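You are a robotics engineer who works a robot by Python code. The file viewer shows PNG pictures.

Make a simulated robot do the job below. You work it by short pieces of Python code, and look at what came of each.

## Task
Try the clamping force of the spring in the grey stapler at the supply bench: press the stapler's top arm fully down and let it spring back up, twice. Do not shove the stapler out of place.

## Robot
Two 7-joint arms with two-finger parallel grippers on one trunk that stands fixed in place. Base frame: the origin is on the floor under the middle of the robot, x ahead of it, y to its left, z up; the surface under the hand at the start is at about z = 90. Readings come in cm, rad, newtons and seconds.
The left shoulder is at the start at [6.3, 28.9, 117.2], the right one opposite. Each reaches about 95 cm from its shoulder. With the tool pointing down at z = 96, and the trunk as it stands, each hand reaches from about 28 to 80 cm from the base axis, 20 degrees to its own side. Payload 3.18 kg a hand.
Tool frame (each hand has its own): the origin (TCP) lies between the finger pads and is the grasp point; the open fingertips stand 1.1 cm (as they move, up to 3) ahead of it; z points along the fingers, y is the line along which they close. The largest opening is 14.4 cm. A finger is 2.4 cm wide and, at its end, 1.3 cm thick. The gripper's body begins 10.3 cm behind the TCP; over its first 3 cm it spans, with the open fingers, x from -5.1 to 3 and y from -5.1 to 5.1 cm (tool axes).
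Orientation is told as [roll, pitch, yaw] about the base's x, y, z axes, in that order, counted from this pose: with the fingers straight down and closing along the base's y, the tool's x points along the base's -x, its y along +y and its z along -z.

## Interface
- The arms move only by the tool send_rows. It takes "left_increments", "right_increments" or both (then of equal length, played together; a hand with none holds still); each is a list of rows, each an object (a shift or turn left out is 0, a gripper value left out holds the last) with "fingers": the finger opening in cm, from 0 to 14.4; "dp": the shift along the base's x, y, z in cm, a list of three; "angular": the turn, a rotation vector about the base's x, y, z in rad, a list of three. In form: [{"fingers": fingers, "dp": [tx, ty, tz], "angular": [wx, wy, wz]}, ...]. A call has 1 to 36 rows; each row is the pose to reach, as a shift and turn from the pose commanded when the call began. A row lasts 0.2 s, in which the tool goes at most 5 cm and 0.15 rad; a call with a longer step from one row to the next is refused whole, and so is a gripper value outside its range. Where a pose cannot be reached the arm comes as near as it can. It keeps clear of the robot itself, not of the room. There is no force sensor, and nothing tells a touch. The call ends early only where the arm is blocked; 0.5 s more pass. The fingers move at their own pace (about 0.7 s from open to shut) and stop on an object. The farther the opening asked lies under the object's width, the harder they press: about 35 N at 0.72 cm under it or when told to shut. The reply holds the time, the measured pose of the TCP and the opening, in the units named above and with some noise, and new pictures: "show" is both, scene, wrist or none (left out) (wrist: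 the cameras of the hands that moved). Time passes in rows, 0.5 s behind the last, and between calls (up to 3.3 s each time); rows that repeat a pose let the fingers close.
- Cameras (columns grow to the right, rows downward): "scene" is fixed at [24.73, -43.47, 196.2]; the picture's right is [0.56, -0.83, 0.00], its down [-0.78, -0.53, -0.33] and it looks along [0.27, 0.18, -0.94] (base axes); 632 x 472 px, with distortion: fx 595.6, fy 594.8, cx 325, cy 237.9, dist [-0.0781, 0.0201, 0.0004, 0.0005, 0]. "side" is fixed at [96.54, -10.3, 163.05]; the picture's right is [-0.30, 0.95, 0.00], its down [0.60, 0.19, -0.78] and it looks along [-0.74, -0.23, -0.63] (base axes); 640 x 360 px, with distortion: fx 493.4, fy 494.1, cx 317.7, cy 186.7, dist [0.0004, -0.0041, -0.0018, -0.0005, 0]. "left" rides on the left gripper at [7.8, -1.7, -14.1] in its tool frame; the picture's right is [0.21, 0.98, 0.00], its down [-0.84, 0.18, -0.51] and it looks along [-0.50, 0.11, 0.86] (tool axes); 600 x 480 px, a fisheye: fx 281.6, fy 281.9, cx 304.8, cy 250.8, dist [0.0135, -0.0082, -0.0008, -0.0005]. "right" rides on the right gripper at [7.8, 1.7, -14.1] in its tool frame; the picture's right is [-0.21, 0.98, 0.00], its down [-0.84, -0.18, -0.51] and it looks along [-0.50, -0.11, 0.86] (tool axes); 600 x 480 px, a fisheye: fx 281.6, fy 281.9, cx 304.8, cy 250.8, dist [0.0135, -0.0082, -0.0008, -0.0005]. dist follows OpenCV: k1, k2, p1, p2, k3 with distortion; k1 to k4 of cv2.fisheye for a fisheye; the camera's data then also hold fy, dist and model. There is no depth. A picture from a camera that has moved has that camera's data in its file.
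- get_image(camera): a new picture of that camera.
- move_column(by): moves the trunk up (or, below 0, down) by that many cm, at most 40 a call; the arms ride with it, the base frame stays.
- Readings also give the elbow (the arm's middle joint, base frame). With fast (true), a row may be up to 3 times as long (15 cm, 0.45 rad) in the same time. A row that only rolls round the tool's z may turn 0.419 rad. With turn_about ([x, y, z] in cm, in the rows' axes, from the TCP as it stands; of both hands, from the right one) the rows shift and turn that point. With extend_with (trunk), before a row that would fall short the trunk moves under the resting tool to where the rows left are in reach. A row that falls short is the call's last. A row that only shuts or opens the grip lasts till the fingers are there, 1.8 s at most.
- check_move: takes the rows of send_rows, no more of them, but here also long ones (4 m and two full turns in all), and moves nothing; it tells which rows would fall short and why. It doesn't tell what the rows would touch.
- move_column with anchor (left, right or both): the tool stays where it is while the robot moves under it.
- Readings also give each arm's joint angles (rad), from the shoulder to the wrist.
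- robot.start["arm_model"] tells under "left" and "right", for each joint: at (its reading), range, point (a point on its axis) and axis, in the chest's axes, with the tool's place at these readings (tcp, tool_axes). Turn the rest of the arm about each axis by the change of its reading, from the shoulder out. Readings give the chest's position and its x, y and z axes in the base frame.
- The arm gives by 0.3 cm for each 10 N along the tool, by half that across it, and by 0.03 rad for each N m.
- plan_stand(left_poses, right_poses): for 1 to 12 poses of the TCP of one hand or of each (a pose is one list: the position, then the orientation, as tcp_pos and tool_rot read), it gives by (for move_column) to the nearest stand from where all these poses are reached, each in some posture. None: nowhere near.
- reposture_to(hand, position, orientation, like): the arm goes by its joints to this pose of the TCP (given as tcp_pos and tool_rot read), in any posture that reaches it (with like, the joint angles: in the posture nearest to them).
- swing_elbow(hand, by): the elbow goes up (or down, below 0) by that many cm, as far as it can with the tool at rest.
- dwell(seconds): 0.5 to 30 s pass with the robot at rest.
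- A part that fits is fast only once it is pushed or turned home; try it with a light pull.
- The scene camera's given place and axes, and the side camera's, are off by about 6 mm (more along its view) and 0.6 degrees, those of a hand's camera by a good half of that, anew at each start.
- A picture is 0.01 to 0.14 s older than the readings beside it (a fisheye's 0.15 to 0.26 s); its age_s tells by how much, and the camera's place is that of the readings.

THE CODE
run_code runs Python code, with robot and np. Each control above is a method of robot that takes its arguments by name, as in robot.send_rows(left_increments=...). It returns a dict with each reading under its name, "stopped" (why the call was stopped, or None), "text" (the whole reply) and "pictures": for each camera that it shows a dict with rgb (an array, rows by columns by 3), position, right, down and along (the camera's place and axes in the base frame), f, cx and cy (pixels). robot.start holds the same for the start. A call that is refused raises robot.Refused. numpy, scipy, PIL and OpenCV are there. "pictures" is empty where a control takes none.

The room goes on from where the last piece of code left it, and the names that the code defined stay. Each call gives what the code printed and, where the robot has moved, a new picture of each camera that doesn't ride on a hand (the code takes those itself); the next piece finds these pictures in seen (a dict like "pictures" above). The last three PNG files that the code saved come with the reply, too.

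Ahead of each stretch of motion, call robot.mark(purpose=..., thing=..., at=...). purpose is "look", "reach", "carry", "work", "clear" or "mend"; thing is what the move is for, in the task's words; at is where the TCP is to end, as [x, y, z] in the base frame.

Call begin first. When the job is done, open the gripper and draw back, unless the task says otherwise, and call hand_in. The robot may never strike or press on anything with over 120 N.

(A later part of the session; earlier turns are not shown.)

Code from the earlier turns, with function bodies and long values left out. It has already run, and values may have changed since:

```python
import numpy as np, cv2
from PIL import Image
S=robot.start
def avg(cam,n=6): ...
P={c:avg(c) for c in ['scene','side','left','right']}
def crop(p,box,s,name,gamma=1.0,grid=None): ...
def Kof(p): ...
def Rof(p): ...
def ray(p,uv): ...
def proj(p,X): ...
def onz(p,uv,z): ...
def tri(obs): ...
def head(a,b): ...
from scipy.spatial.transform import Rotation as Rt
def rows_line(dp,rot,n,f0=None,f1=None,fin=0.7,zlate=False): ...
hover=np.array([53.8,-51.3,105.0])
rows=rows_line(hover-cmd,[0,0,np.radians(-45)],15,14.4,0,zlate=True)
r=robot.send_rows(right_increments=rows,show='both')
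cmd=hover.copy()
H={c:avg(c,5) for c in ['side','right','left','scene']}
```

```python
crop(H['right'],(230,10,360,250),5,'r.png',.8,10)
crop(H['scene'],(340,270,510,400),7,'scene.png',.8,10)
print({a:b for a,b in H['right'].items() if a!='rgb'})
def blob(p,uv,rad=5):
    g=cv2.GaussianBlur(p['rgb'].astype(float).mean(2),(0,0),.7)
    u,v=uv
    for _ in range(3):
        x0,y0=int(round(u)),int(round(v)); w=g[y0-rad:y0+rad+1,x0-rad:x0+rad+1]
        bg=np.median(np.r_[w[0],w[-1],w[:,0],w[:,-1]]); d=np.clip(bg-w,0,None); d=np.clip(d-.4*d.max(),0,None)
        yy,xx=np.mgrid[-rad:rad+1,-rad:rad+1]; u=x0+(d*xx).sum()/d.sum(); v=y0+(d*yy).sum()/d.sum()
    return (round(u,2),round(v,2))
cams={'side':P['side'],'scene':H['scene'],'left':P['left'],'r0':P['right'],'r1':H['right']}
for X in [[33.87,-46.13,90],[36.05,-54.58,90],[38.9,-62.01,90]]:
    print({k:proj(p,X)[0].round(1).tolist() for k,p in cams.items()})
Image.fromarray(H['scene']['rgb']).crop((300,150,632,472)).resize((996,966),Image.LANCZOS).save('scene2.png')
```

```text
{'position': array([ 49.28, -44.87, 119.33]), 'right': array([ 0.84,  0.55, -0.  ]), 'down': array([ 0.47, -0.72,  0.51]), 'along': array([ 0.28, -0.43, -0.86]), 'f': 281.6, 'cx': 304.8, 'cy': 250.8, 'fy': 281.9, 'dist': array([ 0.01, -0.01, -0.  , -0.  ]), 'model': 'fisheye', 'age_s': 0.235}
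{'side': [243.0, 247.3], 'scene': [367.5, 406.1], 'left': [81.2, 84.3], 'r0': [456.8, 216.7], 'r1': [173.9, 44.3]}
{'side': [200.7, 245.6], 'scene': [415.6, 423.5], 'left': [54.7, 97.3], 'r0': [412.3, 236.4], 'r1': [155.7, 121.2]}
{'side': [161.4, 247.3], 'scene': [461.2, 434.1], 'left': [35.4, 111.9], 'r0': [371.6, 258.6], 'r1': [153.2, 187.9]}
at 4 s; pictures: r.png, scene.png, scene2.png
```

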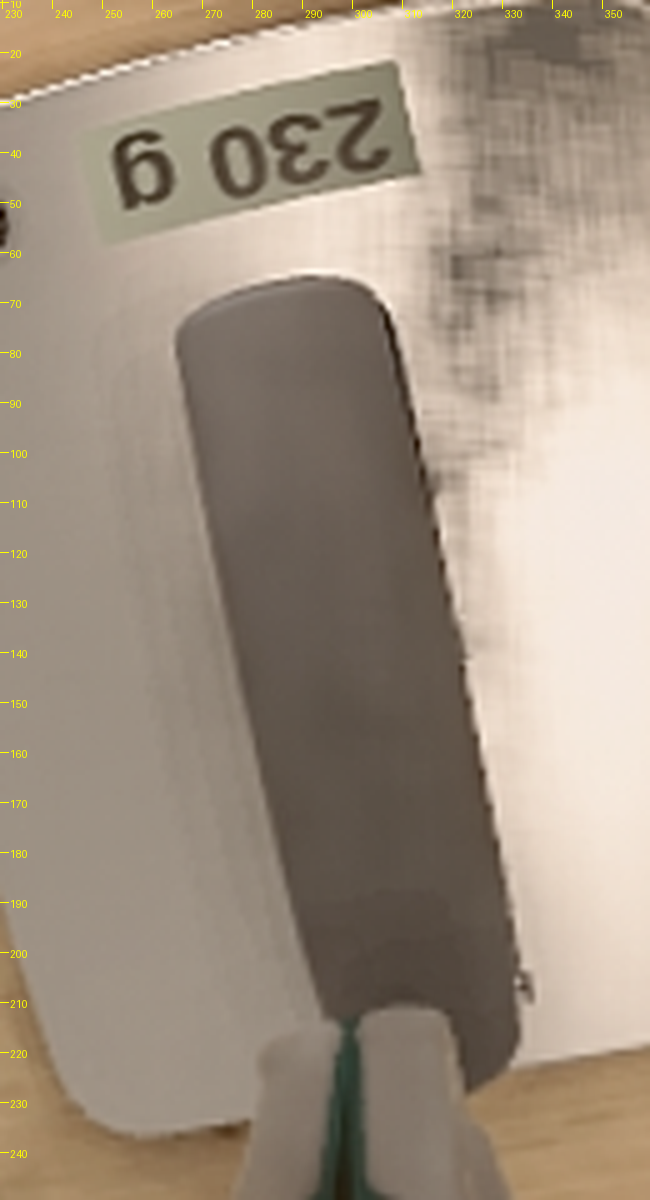

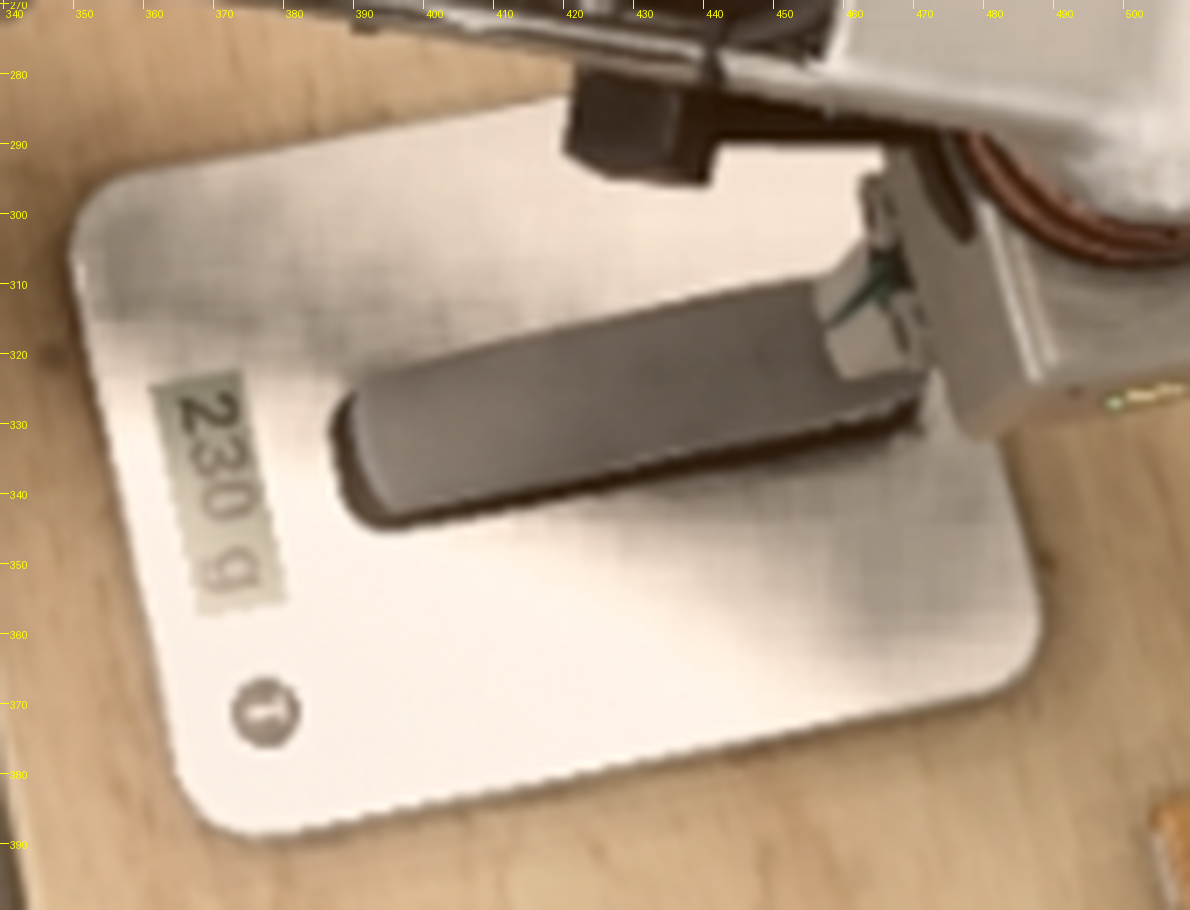

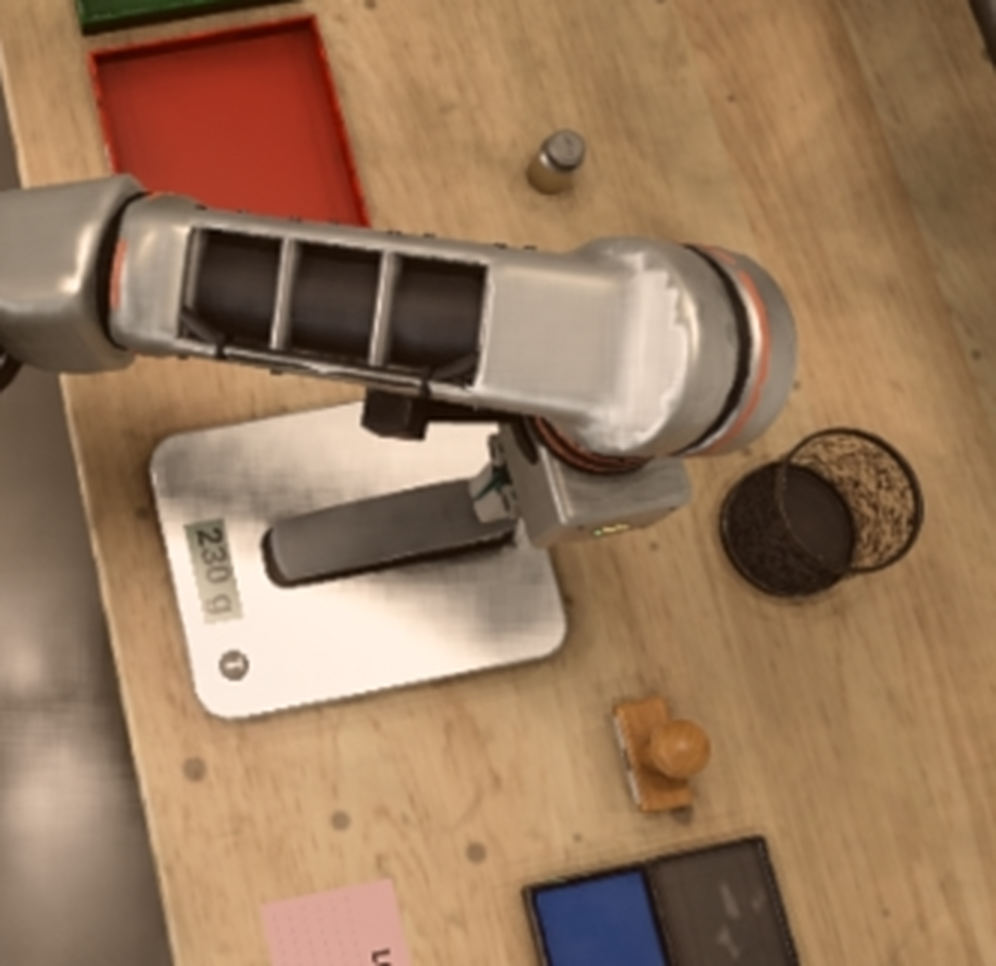

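```python
from scipy.optimize import least_squares
obs={
'k1':{'side':(242,244),'scene':(364.5,406),'left':(84,85),'r0':(456,217.5),'r1':(174.5,47)},
'k2':{'side':(199.3,242.6),'scene':(413.3,423),'left':(57,97.5),'r0':(412,237.5),'r1':(157.5,124.5)},
'k3':{'side':(160.3,244.2),'scene':(458.5,434),'left':(38,112),'r0':(371,259.5),'r1':(155,190)},
'k4':{'side':(187,197),'r0':(373,149.5),'r1':(59.5,115)},
}
obs.pop('k4')
for k in obs:
    for c in obs[k]:
        b=blob(cams[c],obs[k][c],7 if (c=='r1') else 5); print(k,c,obs[k][c],b)
        if np.linalg.norm(np.subtract(b,obs[k][c]))<1.2: obs[k][c]=b
obs.update({
'T':{'side':(234.3,260),'scene':(377.6,371.3),'left':(80.8,114.8),'r1':(221.8,55.3)},
'nA':{'side':(218.7,223.3),'r1':(120.8,93.3),'r0':(418,200.8),'scene':(387.2,451)},
'nB':{'side':(184.7,234.7),'r1':(138,151.3),'r0':(389.3,235.5),'scene':(430.2,443),'left':(46.5,93.5)},
'dA':{'scene':(360.8,324.5),'r1':(309,21.5),'side':(255.5,288)},
'dB':{'scene':(374.2,322.2),'r1':(313.7,44),'side':(245,294)},
'pin':{'scene':(488.7,199.5),'r1':(497.7,259),'left':(92.7,280)},
'tray':{'side':(280.8,336.4),'r1':(426,15.6),'left':(142.3,185),'scene':(351,266.5)},
'stamp':{'side':(97.8,252.5),'scene':(526.6,399.3),'r0':(350.7,330),'r1':(194,291.7),'left':(9.5,161.5)},
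'tip':{'scene':(458,316.3),'r1':(299,212.5)},
})
names=list(obs); grp={'side':0,'scene':1,'left':2,'r0':3,'r1':3}
def adj(p,x):
    q=dict(p); R=Rof(p); q['position']=np.array(p['position'])+R.T@x[:3]; R2=Rt.from_rotvec(x[3:]).as_matrix()@R
    q['right'],q['down'],q['along']=R2; return q
def getc(x):
    C={c:adj(cams[c],x[6*grp[c]:6*grp[c]+6]) for c in cams}
    C['r0']=adj(C['r0'],x[24:30]); return C
sig=np.r_[[.4,.4,.7,.007,.007,.007]*2,[.22,.22,.3,.004,.004,.004]*2,[.08]*3,[.003]*3]
tcp=np.array(r['right_tcp_pos']); u=np.array([1,-1,0])/2**.5; v=np.array([1,1,0])/2**.5
def res(x):
    C=getc(x); X=x[30:].reshape(-1,3); o=[x[:30]/sig]
    for i,n in enumerate(names):
        for c,uv in obs[n].items(): o.append((proj(C[c],X[i])[0]-uv)/.5)
    t=X[names.index('tip')]-tcp; o.append([(t@u+1.2)/.12,(t@v)/.08])
    o.append((X[:3,2]-X[:3,2].mean())/.03)
    return np.concatenate(o)
x0=np.r_[np.zeros(30),np.concatenate([tri([(cams[c],uv) for c,uv in obs[n].items()])[0] for n in names])]
s=least_squares(res,x0,loss='soft_l1'); C=getc(s.x); X=s.x[30:].reshape(-1,3)
print(s.x[:30]/sig)
for i,n in enumerate(names): print(n,X[i],{c:(proj(C[c],X[i])[0]-uv).round(1).tolist() for c,uv in obs[n].items()})
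def uvz(X): d=np.array(X)-tcp; return np.array([d@u,d@v,X[2]]).round(2)
def T(**k):
    X,e=tri([(C[c],uv) for c,uv in k.items()]); return uvz(X),e
print('tip',uvz(X[-1]))
print('anvil near +',T(side=(172.5,311),left=(65.8,184.5)))
print('anvil far +',T(side=(153.5,318),left=(61,192),r0=(425,327.5)))
print('nose',T(side=(144,296),left=(44,197),r0=(428,341),scene=(473,318.5)))
print('rear',T(side=(226,274),left=(75.5,150),scene=(391.5,334),r1=(285.5,67.5)))
for z in [96,97,98]:
    print(z,'r1 edges',[uvz(onz(C['r1'],a,z))[:2] for a in [(290,196),(330.5,188),(279,150),(323,145),(268.5,100),(311.5,95)]])
    print(z,'scene edges',[uvz(onz(C['scene'],a,z))[:2] for a in [(456,308.5),(460,329),(430,314),(434,334.5),(473.3,318.5)]])
```

```text
k1 side (242, 244) (np.float64(241.9), np.float64(244.1))
k1 scene (364.5, 406) (np.float64(364.5), np.float64(406.15))
k1 left (84, 85) (np.float64(84.06), np.float64(84.51))
k1 r0 (456, 217.5) (np.float64(456.45), np.float64(217.14))
k1 r1 (174.5, 47) (np.float64(174.53), np.float64(47.33))
k2 side (199.3, 242.6) (np.float64(199.63), np.float64(242.59))
k2 scene (413.3, 423) (np.float64(412.8), np.float64(423.1))
k2 left (57, 97.5) (np.float64(57.37), np.float64(97.48))
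k2 r0 (412, 237.5) (np.float64(411.39), np.float64(236.95))
k2 r1 (157.5, 124.5) (np.float64(157.3), np.float64(124.3))
k3 side (160.3, 244.2) (np.float64(160.2), np.float64(244.42))
k3 scene (458.5, 434) (np.float64(458.22), np.float64(433.73))
k3 left (38, 112) (np.float64(37.92), np.float64(112.15))
k3 r0 (371, 259.5) (np.float64(370.79), np.float64(258.92))
k3 r1 (155, 190) (np.float64(155.16), np.float64(190.02))
[ 0.24  1.11 -1.09  0.73 -0.27 -0.2   0.38  0.34  0.08 -0.21 -0.56  0.33
 -0.85  0.63 -0.91  0.88  0.69 -0.15  1.25 -0.89  0.16  0.32  1.4   0.35
 -0.34  0.27  0.04  0.78  0.59  0.23]
k1 [ 34.02 -46.22  89.62] {'side': [-0.2, -0.1], 'scene': [0.2, -0.1], 'left': [-0.0, -0.3], 'r0': [-0.0, -0.2], 'r1': [0.2, -0.1]}
k2 [ 36.27 -54.73  89.62] {'side': [-0.2, -0.0], 'scene': [0.3, 0.2], 'left': [-0.1, -0.1], 'r0': [0.3, -0.1], 'r1': [0.1, -0.1]}
k3 [ 39.15 -62.17  89.62] {'side': [0.1, -0.1], 'scene': [0.4, 0.1], 'left': [-0.0, -0.2], 'r0': [0.4, -0.0], 'r1': [0.1, 0.1]}
T [ 40.06 -44.86  91.58] {'side': [0.0, -0.1], 'scene': [0.4, -0.0], 'left': [0.1, -0.2], 'r1': [0.1, -0.1]}
nA [ 29.91 -53.46  89.66] {'side': [0.0, 0.1], 'r1': [-0.1, -0.2], 'r0': [-0.3, 0.3], 'scene': [-0.1, -0.0]}
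nB [ 35.15 -58.78  89.67] {'side': [-0.1, -0.1], 'r1': [-0.2, -0.1], 'r0': [-0.6, -0.1], 'scene': [-0.4, -0.4], 'left': [0.1, 0.3]}
dA [ 45.3  -38.01  91.77] {'scene': [0.8, -0.1], 'r1': [-0.1, -0.0], 'side': [0.8, 0.0]}
dB [ 46.9  -39.63  91.4 ] {'scene': [-0.2, 0.3], 'r1': [0.2, 0.0], 'side': [-0.2, -0.1]}
pin [ 77.86 -44.89  94.23] {'scene': [-0.2, 0.0], 'r1': [-0.1, 0.1], 'left': [0.0, 0.1]}
tray [ 53.43 -30.2   91.49] {'side': [-0.1, 0.5], 'r1': [-1.7, -0.2], 'left': [-3.8, 0.8], 'scene': [-0.9, -1.9]}
stamp [ 49.32 -67.75  95.71] {'side': [0.1, 0.1], 'scene': [-0.1, 0.2], 'r0': [-0.0, 0.3], 'r1': [-0.0, 0.1], 'left': [0.4, 0.0]}
tip [ 52.82 -50.65 102.72] {'scene': [-0.2, 0.5], 'r1': [0.3, 0.1]}
tip [ -1.29  -0.06 102.72]
anvil near + (array([-0.61,  2.11, 92.56]), [0.03, 0.03])
anvil far + (array([ 2.74,  1.73, 92.08]), [0.1, 0.08, 0.08])
nose (array([ 2.88,  0.36, 96.63]), [0.09, 0.36, 0.25, 0.23])
rear (array([-11.12,   0.59,  94.94]), [0.05, 0.08, 0.16, 0.12])
96 r1 edges [array([-0.27, -1.28]), array([-0.29,  2.29]), array([-4.42, -1.27]), array([-4.09,  2.34]), array([-8.66, -1.14]), array([-8.31,  2.24])]
96 scene edges [array([0.54, 2.48]), array([ 0.32, -1.1 ]), array([-4.1 ,  2.39]), array([-4.27, -1.17]), array([3.03, 0.23])]
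97 r1 edges [array([-0.61, -1.15]), array([-0.63,  2.27]), array([-4.57, -1.13]), array([-4.26,  2.32]), array([-8.63, -1.01]), array([-8.29,  2.22])]
97 scene edges [array([0.28, 2.31]), array([ 0.06, -1.24]), array([-4.32,  2.22]), array([-4.49, -1.31]), array([2.74, 0.08])]
98 r1 edges [array([-0.94, -1.02]), array([-0.96,  2.25]), array([-4.73, -1.  ]), array([-4.43,  2.3 ]), array([-8.6 , -0.88]), array([-8.28,  2.21])]
98 scene edges [array([0.01, 2.13]), array([-0.21, -1.37]), array([-4.54,  2.04]), array([-4.71, -1.45]), array([ 2.45, -0.08])]
at 4 s; pictures: none, as the robot has not moved
```

```python
def onv(p,uv,vv):
    o,d=ray(p,uv); t=(vv-(o-tcp)@v)/(d@v); return uvz(o+t*d)
print('silhouette far edge',[onv(C['side'],a,-0.6) for a in [(150,285.7),(160,281.5),(170,278.2),(185,274),(200,270.5),(218,267.3)]])
print('cap low edge',[onv(C['side'],a,2.28) for a in [(152,303),(160,301.3),(170,298),(190,292.3),(210,286.7),(225,283)]])
print('mag low edge',[onv(C['side'],a,1.7) for a in [(170.5,301.7),(190,295.5),(209,289.7)]])
print('base edge',[onv(C['side'],a,2.3) for a in [(157,319.5),(190,307),(228,291.2)]])
print('bracket',[onv(C['side'],a,2.1) for a in [(210,290),(213,296),(210.5,287.8),(226,283.7)]])
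```

```text
silhouette far edge [array([ 1.54, -0.6 , 97.56]), array([-0.17, -0.6 , 97.7 ]), array([-1.87, -0.6 , 97.63]), array([-4.43, -0.6 , 97.34]), array([-7.03, -0.6 , 96.87]), array([-10.22,  -0.6 ,  96.04])]
cap low edge [array([ 2.09,  2.28, 96.55]), array([ 0.83,  2.28, 96.25]), array([-0.83,  2.28, 96.14]), array([-4.2 ,  2.28, 95.7 ]), array([-7.68,  2.28, 95.21]), array([-10.36,   2.28,  94.71])]
mag low edge [array([-0.76,  1.7 , 94.52]), array([-4.12,  1.7 , 94.23]), array([-7.49,  1.7 , 93.87])]
base edge [array([ 2.18,  2.3 , 92.11]), array([-3.58,  2.3 , 92.04]), array([-10.62,   2.3 ,  92.32])]
bracket [array([-7.59,  2.1 , 94.17]), array([-7.88,  2.1 , 92.33]), array([-7.75,  2.1 , 94.68]), array([-10.55,   2.1 ,  94.22])]
at 4 s; pictures: none, as the robot has not moved
```

```python
state={'p':np.array([0,0,105.1])}   # commanded (u,v,z) about the hover pose
def W(p): return (tcp*[1,1,0]+p[0]*u+p[1]*v+[0,0,p[2]])
def go(path,show='both'):
    p0=state['p']; rows=[{'dp':(W(np.array(p))-W(p0)).round(3).tolist()} for p in path]
    r=robot.send_rows(right_increments=rows,show=show); state['p']=np.array(path[-1],float)
    print('cmd',state['p'],'meas',uvz(r['right_tcp_pos']),r['right_tool_rot'],r['stopped'],r['t'],r['right_joint angles']); return r
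def arc(z): return [0.4+0.22*min(max(100.05-z,0),2.1),0.52,z]
def look(tag):
    Q={c:avg(c,3) for c in ['side','right','scene']}
    crop(Q['side'],(125,235,280,340),7,f'side_{tag}.png',.6,10)
    crop(Q['right'],(190,0,420,270),4,f'r_{tag}.png',.8,10)
    return Q
path=[[.08,.1,104.7],[.22,.3,103.7],[.35,.46,102.5],arc(101.4),arc(100.5),arc(99.8),arc(99.2),arc(98.7),arc(98.3),arc(98.0),arc(97.9)]
robot.mark(purpose='work',thing="grey stapler's top arm",at=W(np.array(path[-1])).round(2).tolist())
r1=go(path); Q1=look('a')
```

```text
cmd [ 0.86  0.52 97.9 ] meas [ 0.54  0.6  99.84] [-0.004, 0.002, -0.782] None 5.5 [1.457, -0.243, 1.122, 1.574, 0.689, 2.595, 1.606]
at 6 s; pictures: scene, side, side_a.png, r_a.png
```

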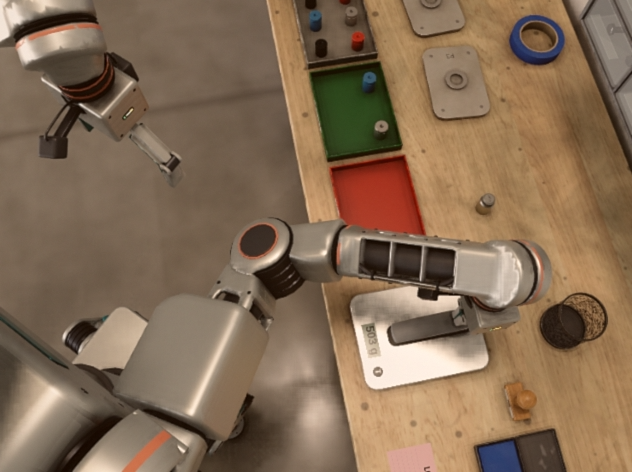

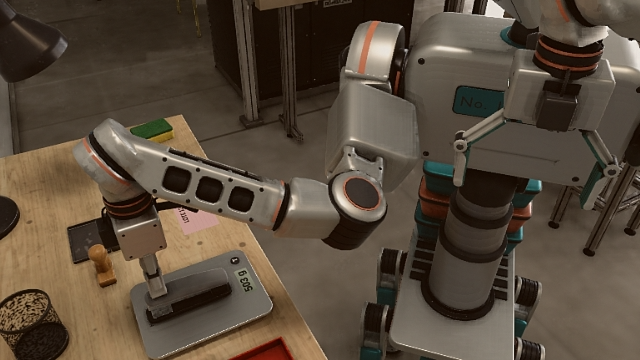

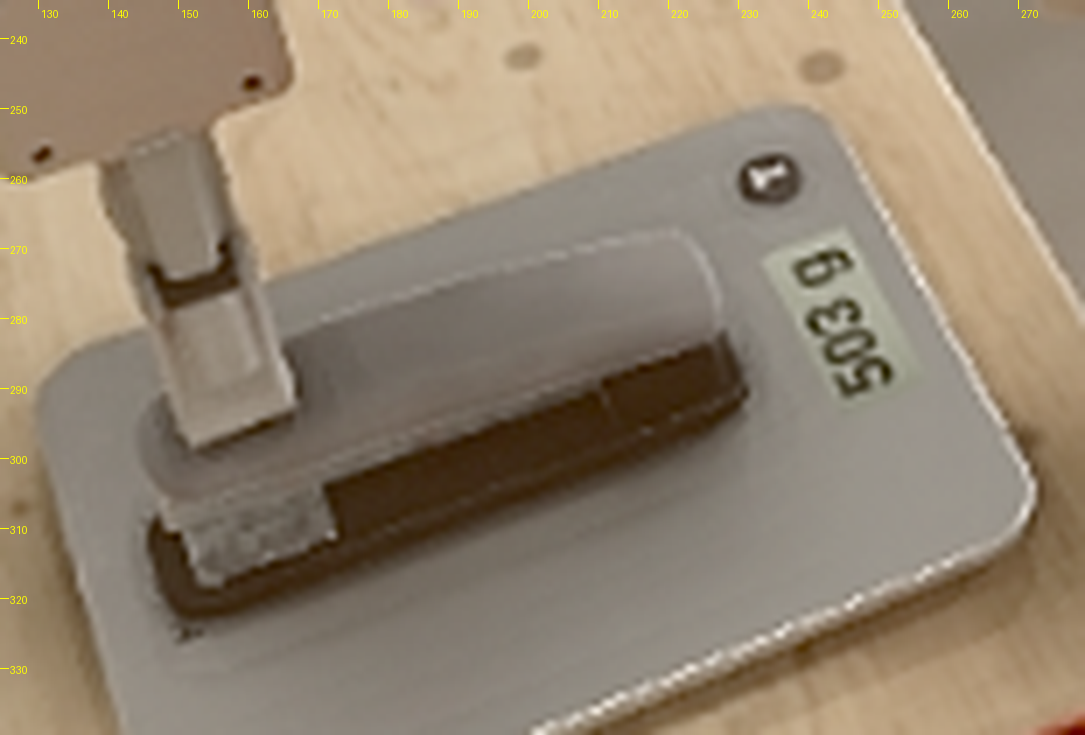

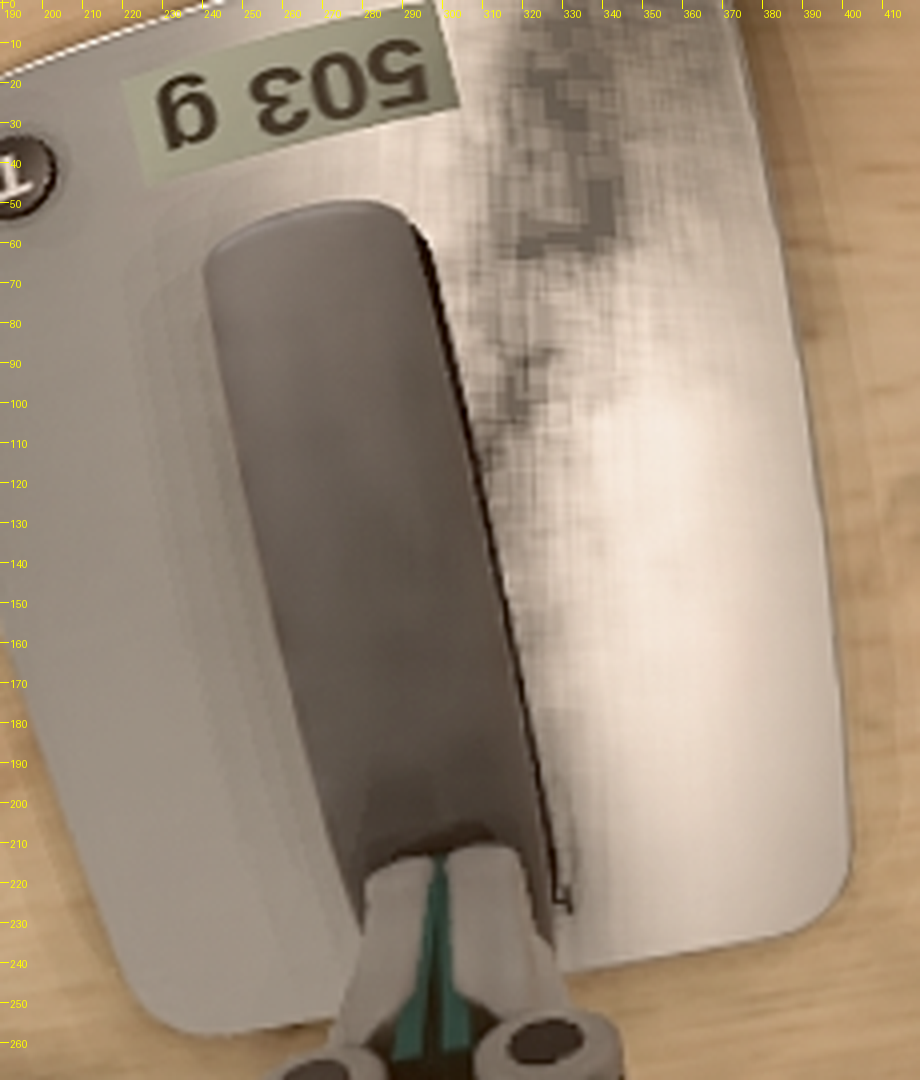

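```python
print(r1['text']); print({k:v for k,v in r1.items() if k not in('text','pictures')})
```

```text
t: 5.5
left_tcp_pos: [41.95, -0.15, 122.76]
left_tool_rot: [-0.001, -0.002, 0.003]
left_gripper_width: 14.41
left_joint angles: [2.276, 0.166, -1.487, 1.515, -1.717, 2.211, -2.48]
left_elbow: [35.02, 32.14, 139.45]
right_tcp_pos: [54.58, -51.49, 99.84]
right_tool_rot: [-0.004, 0.002, -0.782]
right_gripper_width: 0.0
right_joint angles: [1.457, -0.243, 1.122, 1.574, 0.689, 2.595, 1.606]
right_elbow: [41.87, -22.83, 112.56]
right hand out of reach, approached as far as the arm can: row 7 (row 7: the arm would meet the robot's body; short by 0.6 cm and 0.0 rad)
right joints allow a turn about the tool's z of: [0.0, 0.0]
trunk travel left (down, up): [-25.3, 11.6]
chest position: [4.33, -0.02, 117.38]
chest axes: [[0.9981, 0.0, -0.061], [0.0, 1.0, -0.0001], [0.061, 0.0001, 0.9981]]
{'stopped': None, 't': 5.5, 'left_tcp_pos': [41.95, -0.15, 122.76], 'left_tool_rot': [-0.001, -0.002, 0.003], 'left_gripper_width': 14.41, 'left_joint angles': [2.276, 0.166, -1.487, 1.515, -1.717, 2.211, -2.48], 'left_elbow': [35.02, 32.14, 139.45], 'right_tcp_pos': [54.58, -51.49, 99.84], 'right_tool_rot': [-0.004, 0.002, -0.782], 'right_gripper_width': 0.0, 'right_joint angles': [1.457, -0.243, 1.122, 1.574, 0.689, 2.595, 1.606], 'right_elbow': [41.87, -22.83, 112.56], 'right hand out of reach, approached as far as the arm can': "row 7 (row 7: the arm would meet the robot's body; short by 0.6 cm and 0.0 rad)", "right joints allow a turn about the tool's z of": [0.0, 0.0], 'trunk travel left (down, up)': [-25.3, 11.6], 'chest position': [4.33, -0.02, 117.38], 'chest axes': [[0.9981, 0.0, -0.061], [0.0, 1.0, -0.0001], [0.061, 0.0001, 0.9981]]}
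at 6 s; pictures: none, as the robot has not moved
```

```python
print(robot.check_move(right_increments=[{'dp':(u*0.1*k+[0,0,-.7*k]).tolist()} for k in range(1,5)])['text'])
M=S['arm_model']['right']
def fk(q,rd=r1):
    Tm=np.eye(4); pts=[]
    for i in range(7):
        a=np.array(M['axis'][i]); a/=np.linalg.norm(a); p=np.array(M['point'][i]); pts.append(Tm[:3,:3]@p+Tm[:3,3])
        R=Rt.from_rotvec(a*(q[i]-M['at'][i])).as_matrix(); A=np.eye(4); A[:3,:3]=R; A[:3,3]=p-R@p; Tm=Tm@A
    Rc=np.array(rd['chest axes']).T; pc=np.array(rd['chest position'])
    return Rc@(Tm[:3,:3]@M['tcp']+Tm[:3,3])+pc, Rc@Tm[:3,:3]@np.array(M['tool_axes']).T, [Rc@p+pc for p in pts]
q=np.array(r1['right_joint angles']); p0,R0,pts=fk(q); print(p0,pts[3])
def ik(q0,p,R,ez):
    f=lambda q:(lambda a:np.r_[a[0]-p,30*Rt.from_matrix(a[1]@R.T).as_rotvec(),a[2][3][2]-ez])(fk(q))
    s=least_squares(f,q0); return s.x,s.cost
for dz in [0,-3]:
  for sgn in [1,-1]:
    qq=q.copy()
    for de in range(0,34 if sgn>0 else 14,3):
        qq,c=ik(qq,p0+[0,0,dz],R0,pts[3][2]+sgn*de); print(dz,sgn*de,qq,fk(qq)[2][3],round(c,3))
```

```text
right hand would fall short: row 1, 2, 3, 4 (row 1: the arm would meet the robot's body; short by 0.7 cm and 0.0 rad; another posture of the arm reaches the last pose; with extend_with the robot looks for a place from which the rows are in reach)
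[ 54.52 -51.55  99.82] [ 42.02 -22.85 112.33]
0 0 [ 1.46 -0.24  1.12  1.57  0.69  2.6   1.61] [ 42.02 -22.85 112.33] 0.0
0 3 [ 1.55 -0.28  1.25  1.57  0.75  2.38  1.76] [ 42.09 -21.68 115.33] 0.0
0 6 [ 1.65 -0.3   1.38  1.57  0.77  2.21  1.87] [ 41.97 -20.93 118.33] 0.0
0 9 [ 1.74 -0.32  1.51  1.57  0.77  2.05  1.96] [ 41.67 -20.56 121.33] 0.0
0 12 [ 1.84 -0.32  1.64  1.57  0.76  1.91  2.05] [ 41.19 -20.56 124.33] 0.0
0 15 [ 1.94 -0.3   1.77  1.57  0.73  1.78  2.14] [ 40.54 -20.94 127.33] 0.0
0 18 [ 2.03 -0.28  1.9   1.57  0.68  1.64  2.24] [ 39.69 -21.74 130.33] 0.0
0 21 [ 2.13 -0.24  2.04  1.57  0.62  1.51  2.34] [ 38.61 -23.02 133.33] 0.0
0 24 [ 2.23 -0.18  2.18  1.57  0.52  1.38  2.46] [ 37.24 -24.94 136.33] 0.0
0 27 [ 2.34 -0.09  2.34  1.57  0.39  1.25  2.62] [ 35.42 -27.8  139.33] 0.0
0 30 [2.47 0.06 2.56 1.57 0.12 1.11 2.87] [ 32.61 -32.77 142.33] 0.0
0 33 [ 2.6   0.26  2.78  1.61 -0.27  1.01  3.22] [ 28.53 -39.29 144.34] 0.828
0 0 [ 1.46 -0.24  1.12  1.57  0.69  2.6   1.61] [ 42.02 -22.85 112.33] 0.0
0 -3 [ 1.36 -0.19  0.99  1.57  0.47  2.97  1.3 ] [ 41.72 -24.51 109.33] 0.0
0 -6 [ 1.3  -0.19  0.93  1.61  0.36  3.14  1.14] [ 41.21 -24.54 107.3 ] 1.283
0 -9 [ 1.24 -0.19  0.89  1.64  0.41  3.14  1.16] [ 40.58 -24.4  105.38] 5.81
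0 -12 [ 1.18 -0.19  0.84  1.68  0.46  3.14  1.18] [ 39.84 -24.35 103.45] 13.57
-3 0 [ 1.46 -0.28  1.22  1.59  0.82  2.39  1.76] [ 41.83 -21.8  112.33] 0.0
-3 3 [ 1.56 -0.3   1.35  1.59  0.85  2.22  1.86] [ 41.93 -20.95 115.33] 0.0
-3 6 [ 1.65 -0.32  1.47  1.59  0.85  2.06  1.95] [ 41.86 -20.48 118.33] 0.0
-3 9 [ 1.75 -0.32  1.6   1.59  0.83  1.92  2.03] [ 41.62 -20.38 121.33] 0.0
-3 12 [ 1.85 -0.31  1.73  1.59  0.81  1.79  2.12] [ 41.21 -20.64 124.33] 0.0
-3 15 [ 1.94 -0.29  1.85  1.59  0.77  1.65  2.2 ] [ 40.61 -21.29 127.33] 0.0
-3 18 [ 2.04 -0.26  1.99  1.59  0.72  1.52  2.29] [ 39.82 -22.38 130.33] 0.0
-3 21 [ 2.14 -0.21  2.12  1.59  0.64  1.39  2.39] [ 38.77 -23.99 133.33] 0.0
-3 24 [ 2.24 -0.14  2.27  1.59  0.53  1.26  2.53] [ 37.38 -26.33 136.33] 0.0
-3 27 [ 2.35 -0.03  2.44  1.59  0.35  1.12  2.71] [ 35.42 -29.9  139.33] 0.0
-3 30 [ 2.51  0.24  2.75  1.59 -0.16  0.97  3.15] [ 31.08 -38.55 142.33] 0.0
-3 33 [ 2.57  0.27  2.79  1.65 -0.25  0.92  3.25] [ 29.24 -39.62 143.61] 2.486
-3 0 [ 1.46 -0.28  1.22  1.59  0.82  2.39  1.76] [ 41.83 -21.8  112.33] 0.0
-3 -3 [ 1.37 -0.24  1.09  1.59  0.76  2.61  1.61] [ 41.51 -23.08 109.33] 0.0
-3 -6 [ 1.28 -0.18  0.96  1.59  0.5   3.03  1.26] [ 40.96 -24.89 106.33] 0.0
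-3 -9 [ 1.22 -0.18  0.91  1.62  0.45  3.14  1.18] [ 40.27 -24.85 104.38] 1.505
-3 -12 [ 1.16 -0.18  0.86  1.66  0.51  3.14  1.2 ] [ 39.48 -24.81 102.46] 6.275
at 6 s; pictures: scene, side
```

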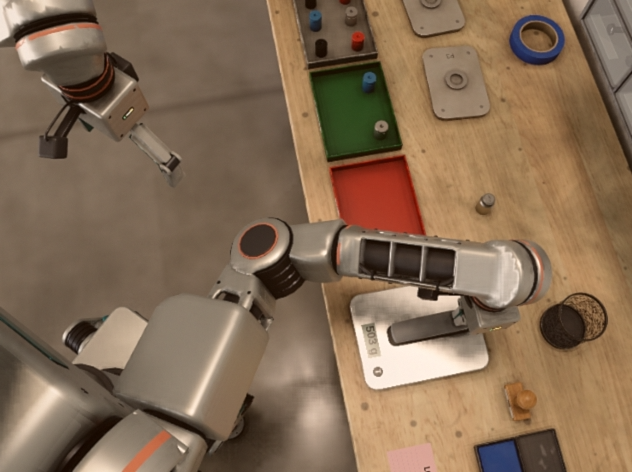

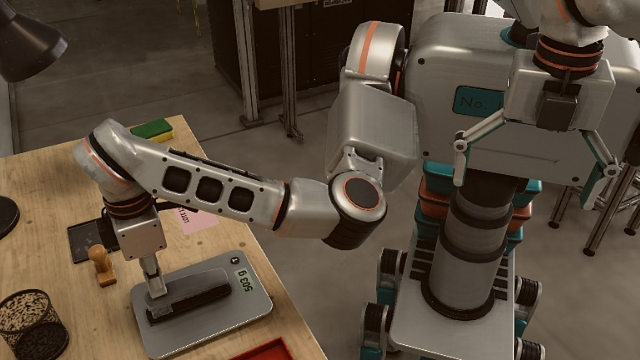

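```python
hinge=np.array([-9.7,0,94.2]); base=np.array([0.5,0.55,99.78])
def pose(th,lift=0):
    d=base-hinge; c,s_=np.cos(th),np.sin(th)
    return np.array([hinge[0]+d[0]*c+d[2]*s_,base[1],hinge[2]-d[0]*s_+d[2]*c+lift,th])
state={'p':pose(0)}
def mk(path):
    p0=state['p']; return [{'dp':(W(p)-W(p0)).round(3).tolist(),'angular':(v*(p[3]-p0[3])).round(4).tolist()} for p in path]
def go(path,show='both'):
    rows=mk(path); c=robot.check_move(right_increments=rows)['text']
    assert c.startswith('every row'),c
    r=robot.send_rows(right_increments=rows,show=show); state['p']=np.array(path[-1],float)
    print('cmd',state['p'],'meas',uvz(r['right_tcp_pos'])); print('\n'.join(l for l in r['text'].split('\n') if not l.startswith('left'))); return r
for th in [0,.05,.1,.15,.2,.25]: print(pose(th))
path=[pose(t) for t in [.02,.05,.085,.12,.15,.175,.19,.21,.24,.27]]
print(robot.check_move(right_increments=mk(path))['text'])
path2=path[:8]+[pose(t) for t in [.18,.13,.07,.02]]+[pose(0,l) for l in [.6,1.2,1.5,1.2,.6,0]]+path[:8]
print(robot.check_move(right_increments=mk(path2))['text'])
```

```text
[ 0.5   0.55 99.78  0.  ]
[ 0.77  0.55 99.26  0.05]
[ 1.01  0.55 98.73  0.1 ]
[ 1.22  0.55 98.19  0.15]
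[ 1.41  0.55 97.64  0.2 ]
[ 1.56  0.55 97.08  0.25]
every row is in reach
right hand would fall short: row 13 (row 13: the arm would meet the robot's body; short by 0.7 cm and 0.017 rad; another posture of the arm reaches the last pose; with extend_with the robot looks for a place from which the rows are in reach)
at 6 s; pictures: scene, side
```

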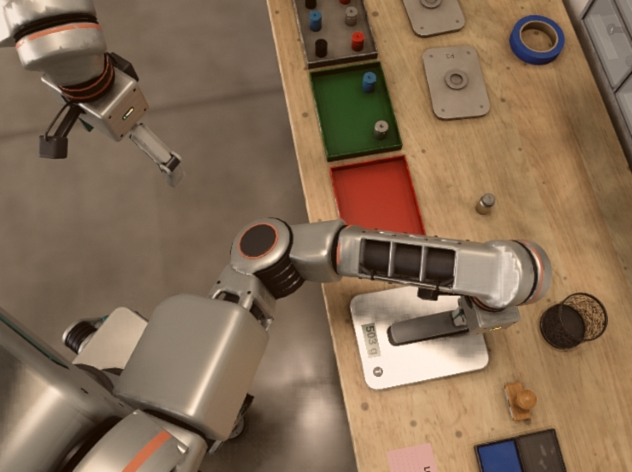

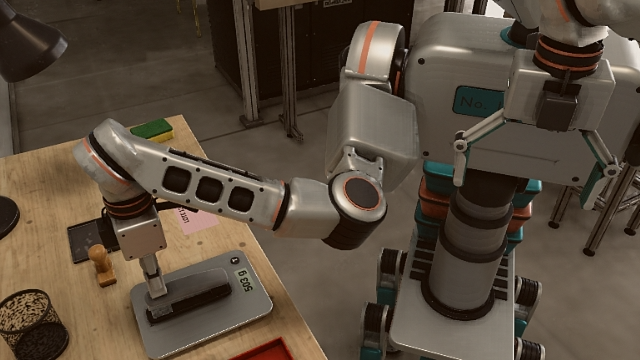

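```python
tip0=base-[0,0,2.4]
def pose(th,lean,lift=0):
    d=tip0-hinge; c,s_=np.cos(th),np.sin(th)
    return np.array([hinge[0]+d[0]*c+d[2]*s_+2.4*np.sin(lean),base[1],hinge[2]-d[0]*s_+d[2]*c+lift+2.4*np.cos(lean),lean])
for L in [.1,.13,.16]:
    dn=[pose(t,min(t*1.0,L)) for t in [.02,.05,.085,.12,.15,.175,.19,.22,.26]]
    up=[pose(t,L) for t in [.2,.12,.04,-.04]]+[pose(-.04,L,l) for l in [.8,1.5,.8]]+[pose(t,L) for t in [-.04,.04,.12,.2,.26,.2,.12,.04,-.04]]+[pose(-.04,L,l) for l in [2,5,8,11,14]]
    print(L,robot.check_move(right_increments=mk(dn+up))['text'])
```

```text
0.1 right hand would fall short: row 30 (row 30: the arm would meet the robot's body; short by 1.0 cm and 0.0 rad; another posture of the arm reaches the last pose; with extend_with the robot looks for a place from which the rows are in reach)
0.13 right hand would fall short: row 30 (row 30: the arm would meet the robot's body; short by 2.9 cm and 0.0 rad; another posture of the arm reaches the last pose; with extend_with the robot looks for a place from which the rows are in reach)
0.16 right hand would fall short: row 30 (row 30: the arm would meet the robot's body; short by 2.1 cm and 0.0 rad; another posture of the arm reaches the last pose; with extend_with the robot looks for a place from which the rows are in reach)
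at 6 s; pictures: scene, side
```

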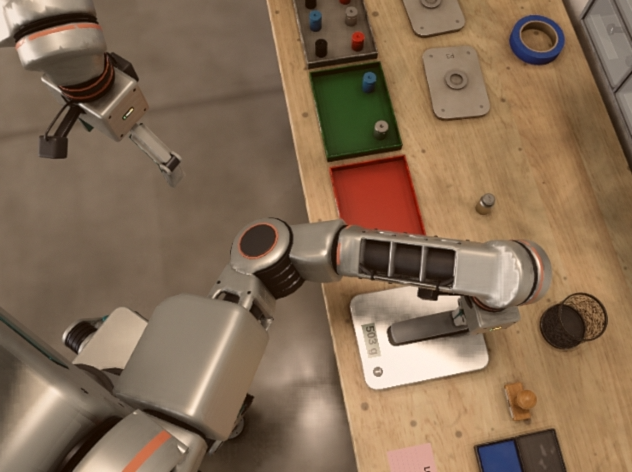

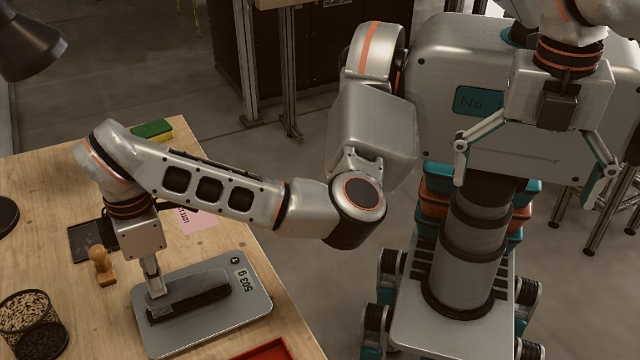

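```python
L=.12
path=[pose(t,min(t,L)) for t in [.02,.055,.095,.135,.17,.195,.21]]
robot.mark(purpose='work',thing="grey stapler's top arm",at=W(path[-1]).round(2).tolist())
r2=go(path); Q2=look('b')
```

```text
cmd [ 1.23  0.55 97.57  0.12] meas [ 1.14  0.59 98.63]
t: 7.1
right_tcp_pos: [54.99, -51.92, 98.63]
right_tool_rot: [0.002, 0.123, -0.786]
right_gripper_width: 0.0
right_joint angles: [1.56, -0.19, 1.295, 1.414, 0.642, 2.505, 1.723]
right_elbow: [42.53, -24.88, 115.33]
right joints allow a turn about the tool's z of: [1.571, -0.698]
trunk travel left (down, up): [-25.3, 11.6]
chest position: [4.19, 0.17, 117.4]
chest axes: [[0.9982, -0.0001, -0.0595], [0.0, 1.0, -0.0012], [0.0595, 0.0012, 0.9982]]
at 7 s; pictures: scene, side, side_b.png, r_b.png
```

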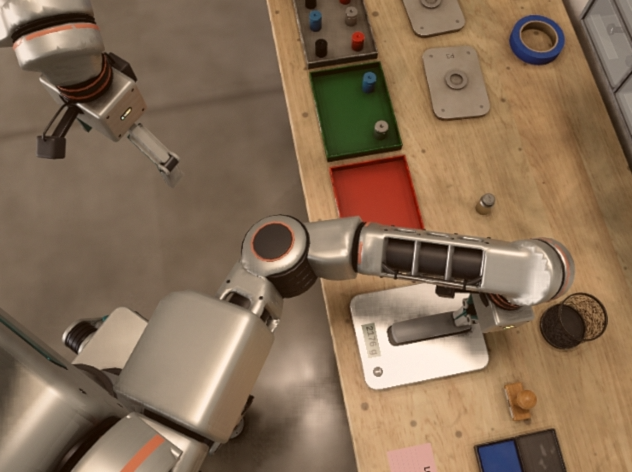

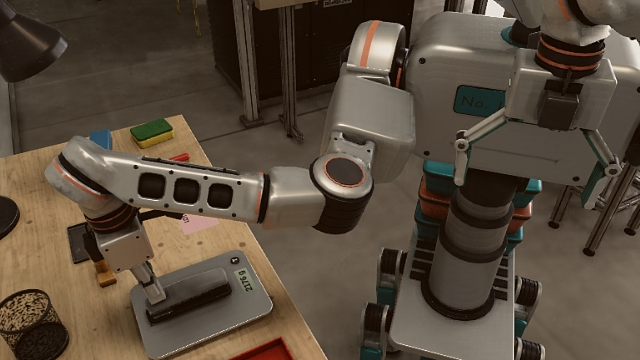

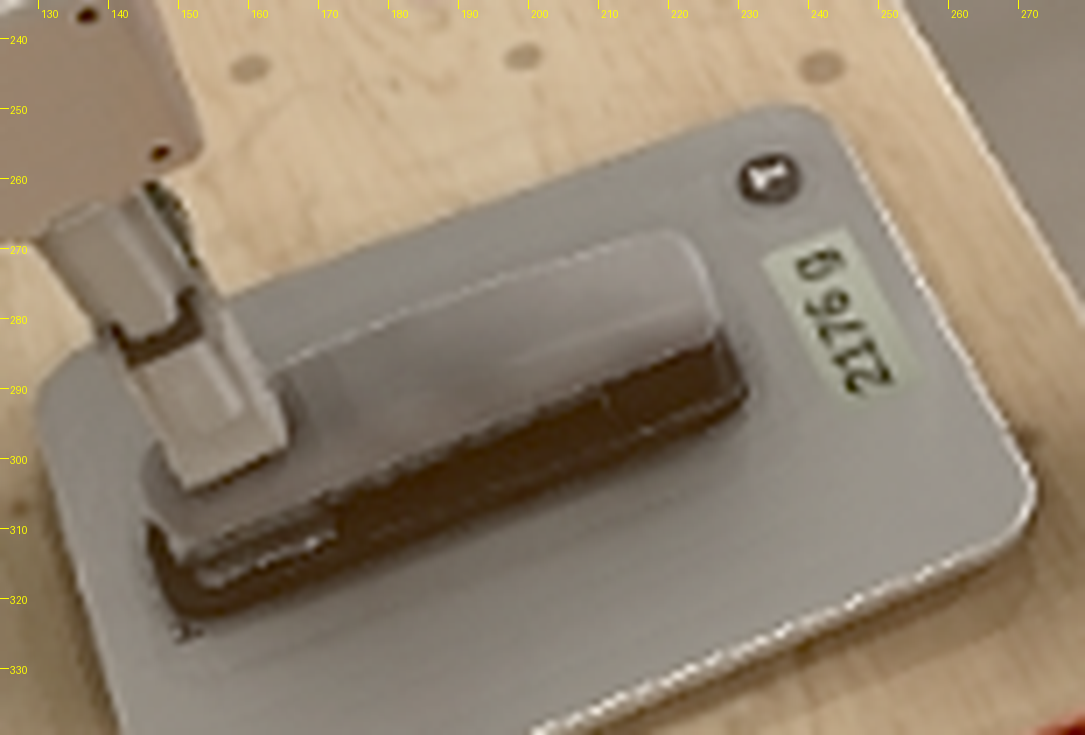

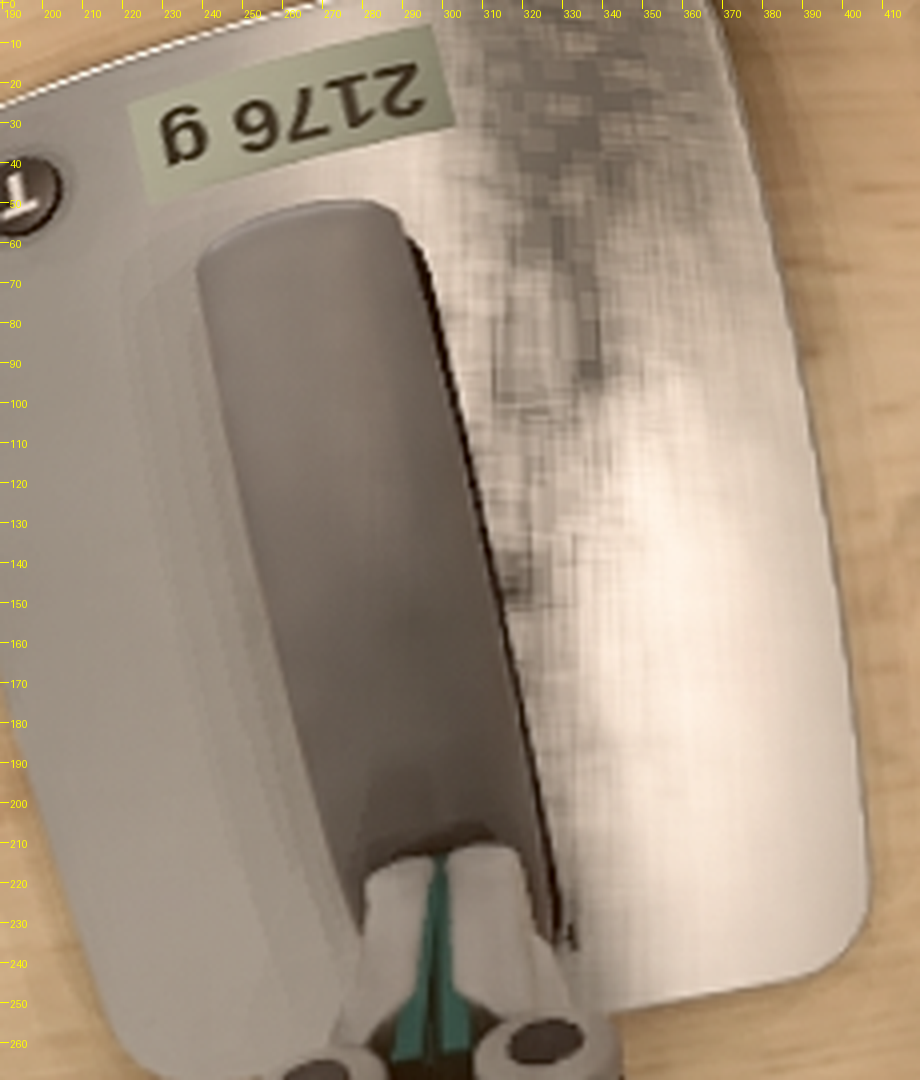

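```python
Q2['side']=avg('side',10)
ims=[crop(q,(138,280,198,328),9,'t.png',.5,10) for q in [H['side'],Q1['side'],Q2['side']]]
o=Image.new('RGB',(540*3,432)); [o.paste(im,(540*i,0)) for i,im in enumerate(ims)]; o.save('cmp.png')
```

```text
at 7 s; pictures: t.png, cmp.png
```

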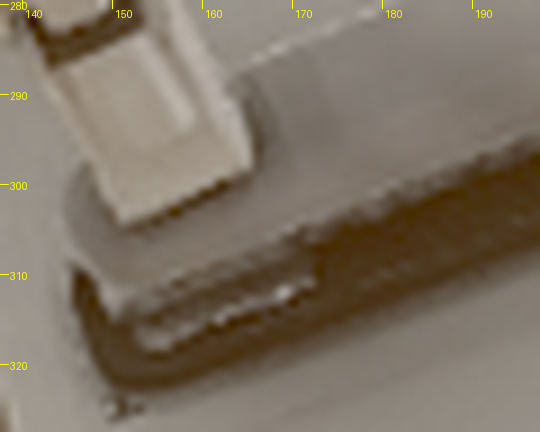

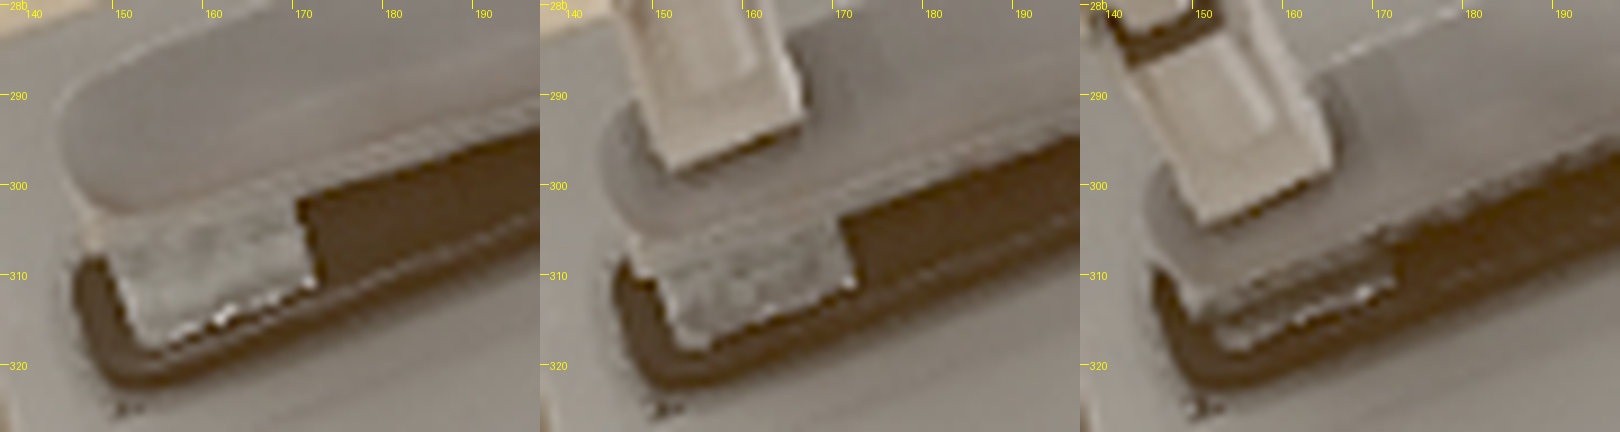

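```python
pb=state['p'].copy()
path=[pb+[0,0,-d,0] for d in [.25,.6,.9]]
robot.mark(purpose='work',thing="grey stapler's top arm",at=W(path[-1]).round(2).tolist())
r3=go(path); Q3=look('c'); Q3['side']=avg('side',8)
def cmp(qs):
    ims=[crop(q,(138,280,198,328),9,'t.jpg',.5,10) for q in qs]
    o=Image.new('RGB',(540*len(qs),432)); [o.paste(im,(540*i,0)) for i,im in enumerate(ims)]; o.save('cmp.png')
cmp([Q1['side'],Q2['side'],Q3['side']])
```

```text
cmd [ 1.23  0.55 96.67  0.12] meas [ 1.15  0.59 98.6 ]
t: 8.0
right_tcp_pos: [55.0, -51.93, 98.6]
right_tool_rot: [0.002, 0.127, -0.784]
right_gripper_width: 0.0
right_joint angles: [1.56, -0.185, 1.297, 1.403, 0.642, 2.508, 1.726]
right_elbow: [42.64, -24.89, 115.31]
right joints allow a turn about the tool's z of: [1.571, -0.873]
trunk travel left (down, up): [-25.3, 11.6]
chest position: [3.92, 0.25, 117.43]
chest axes: [[0.9983, -0.0001, -0.0583], [0.0, 1.0, -0.0021], [0.0583, 0.0021, 0.9983]]
at 8 s; pictures: scene, side, side_c.png, r_c.png, cmp.png
```

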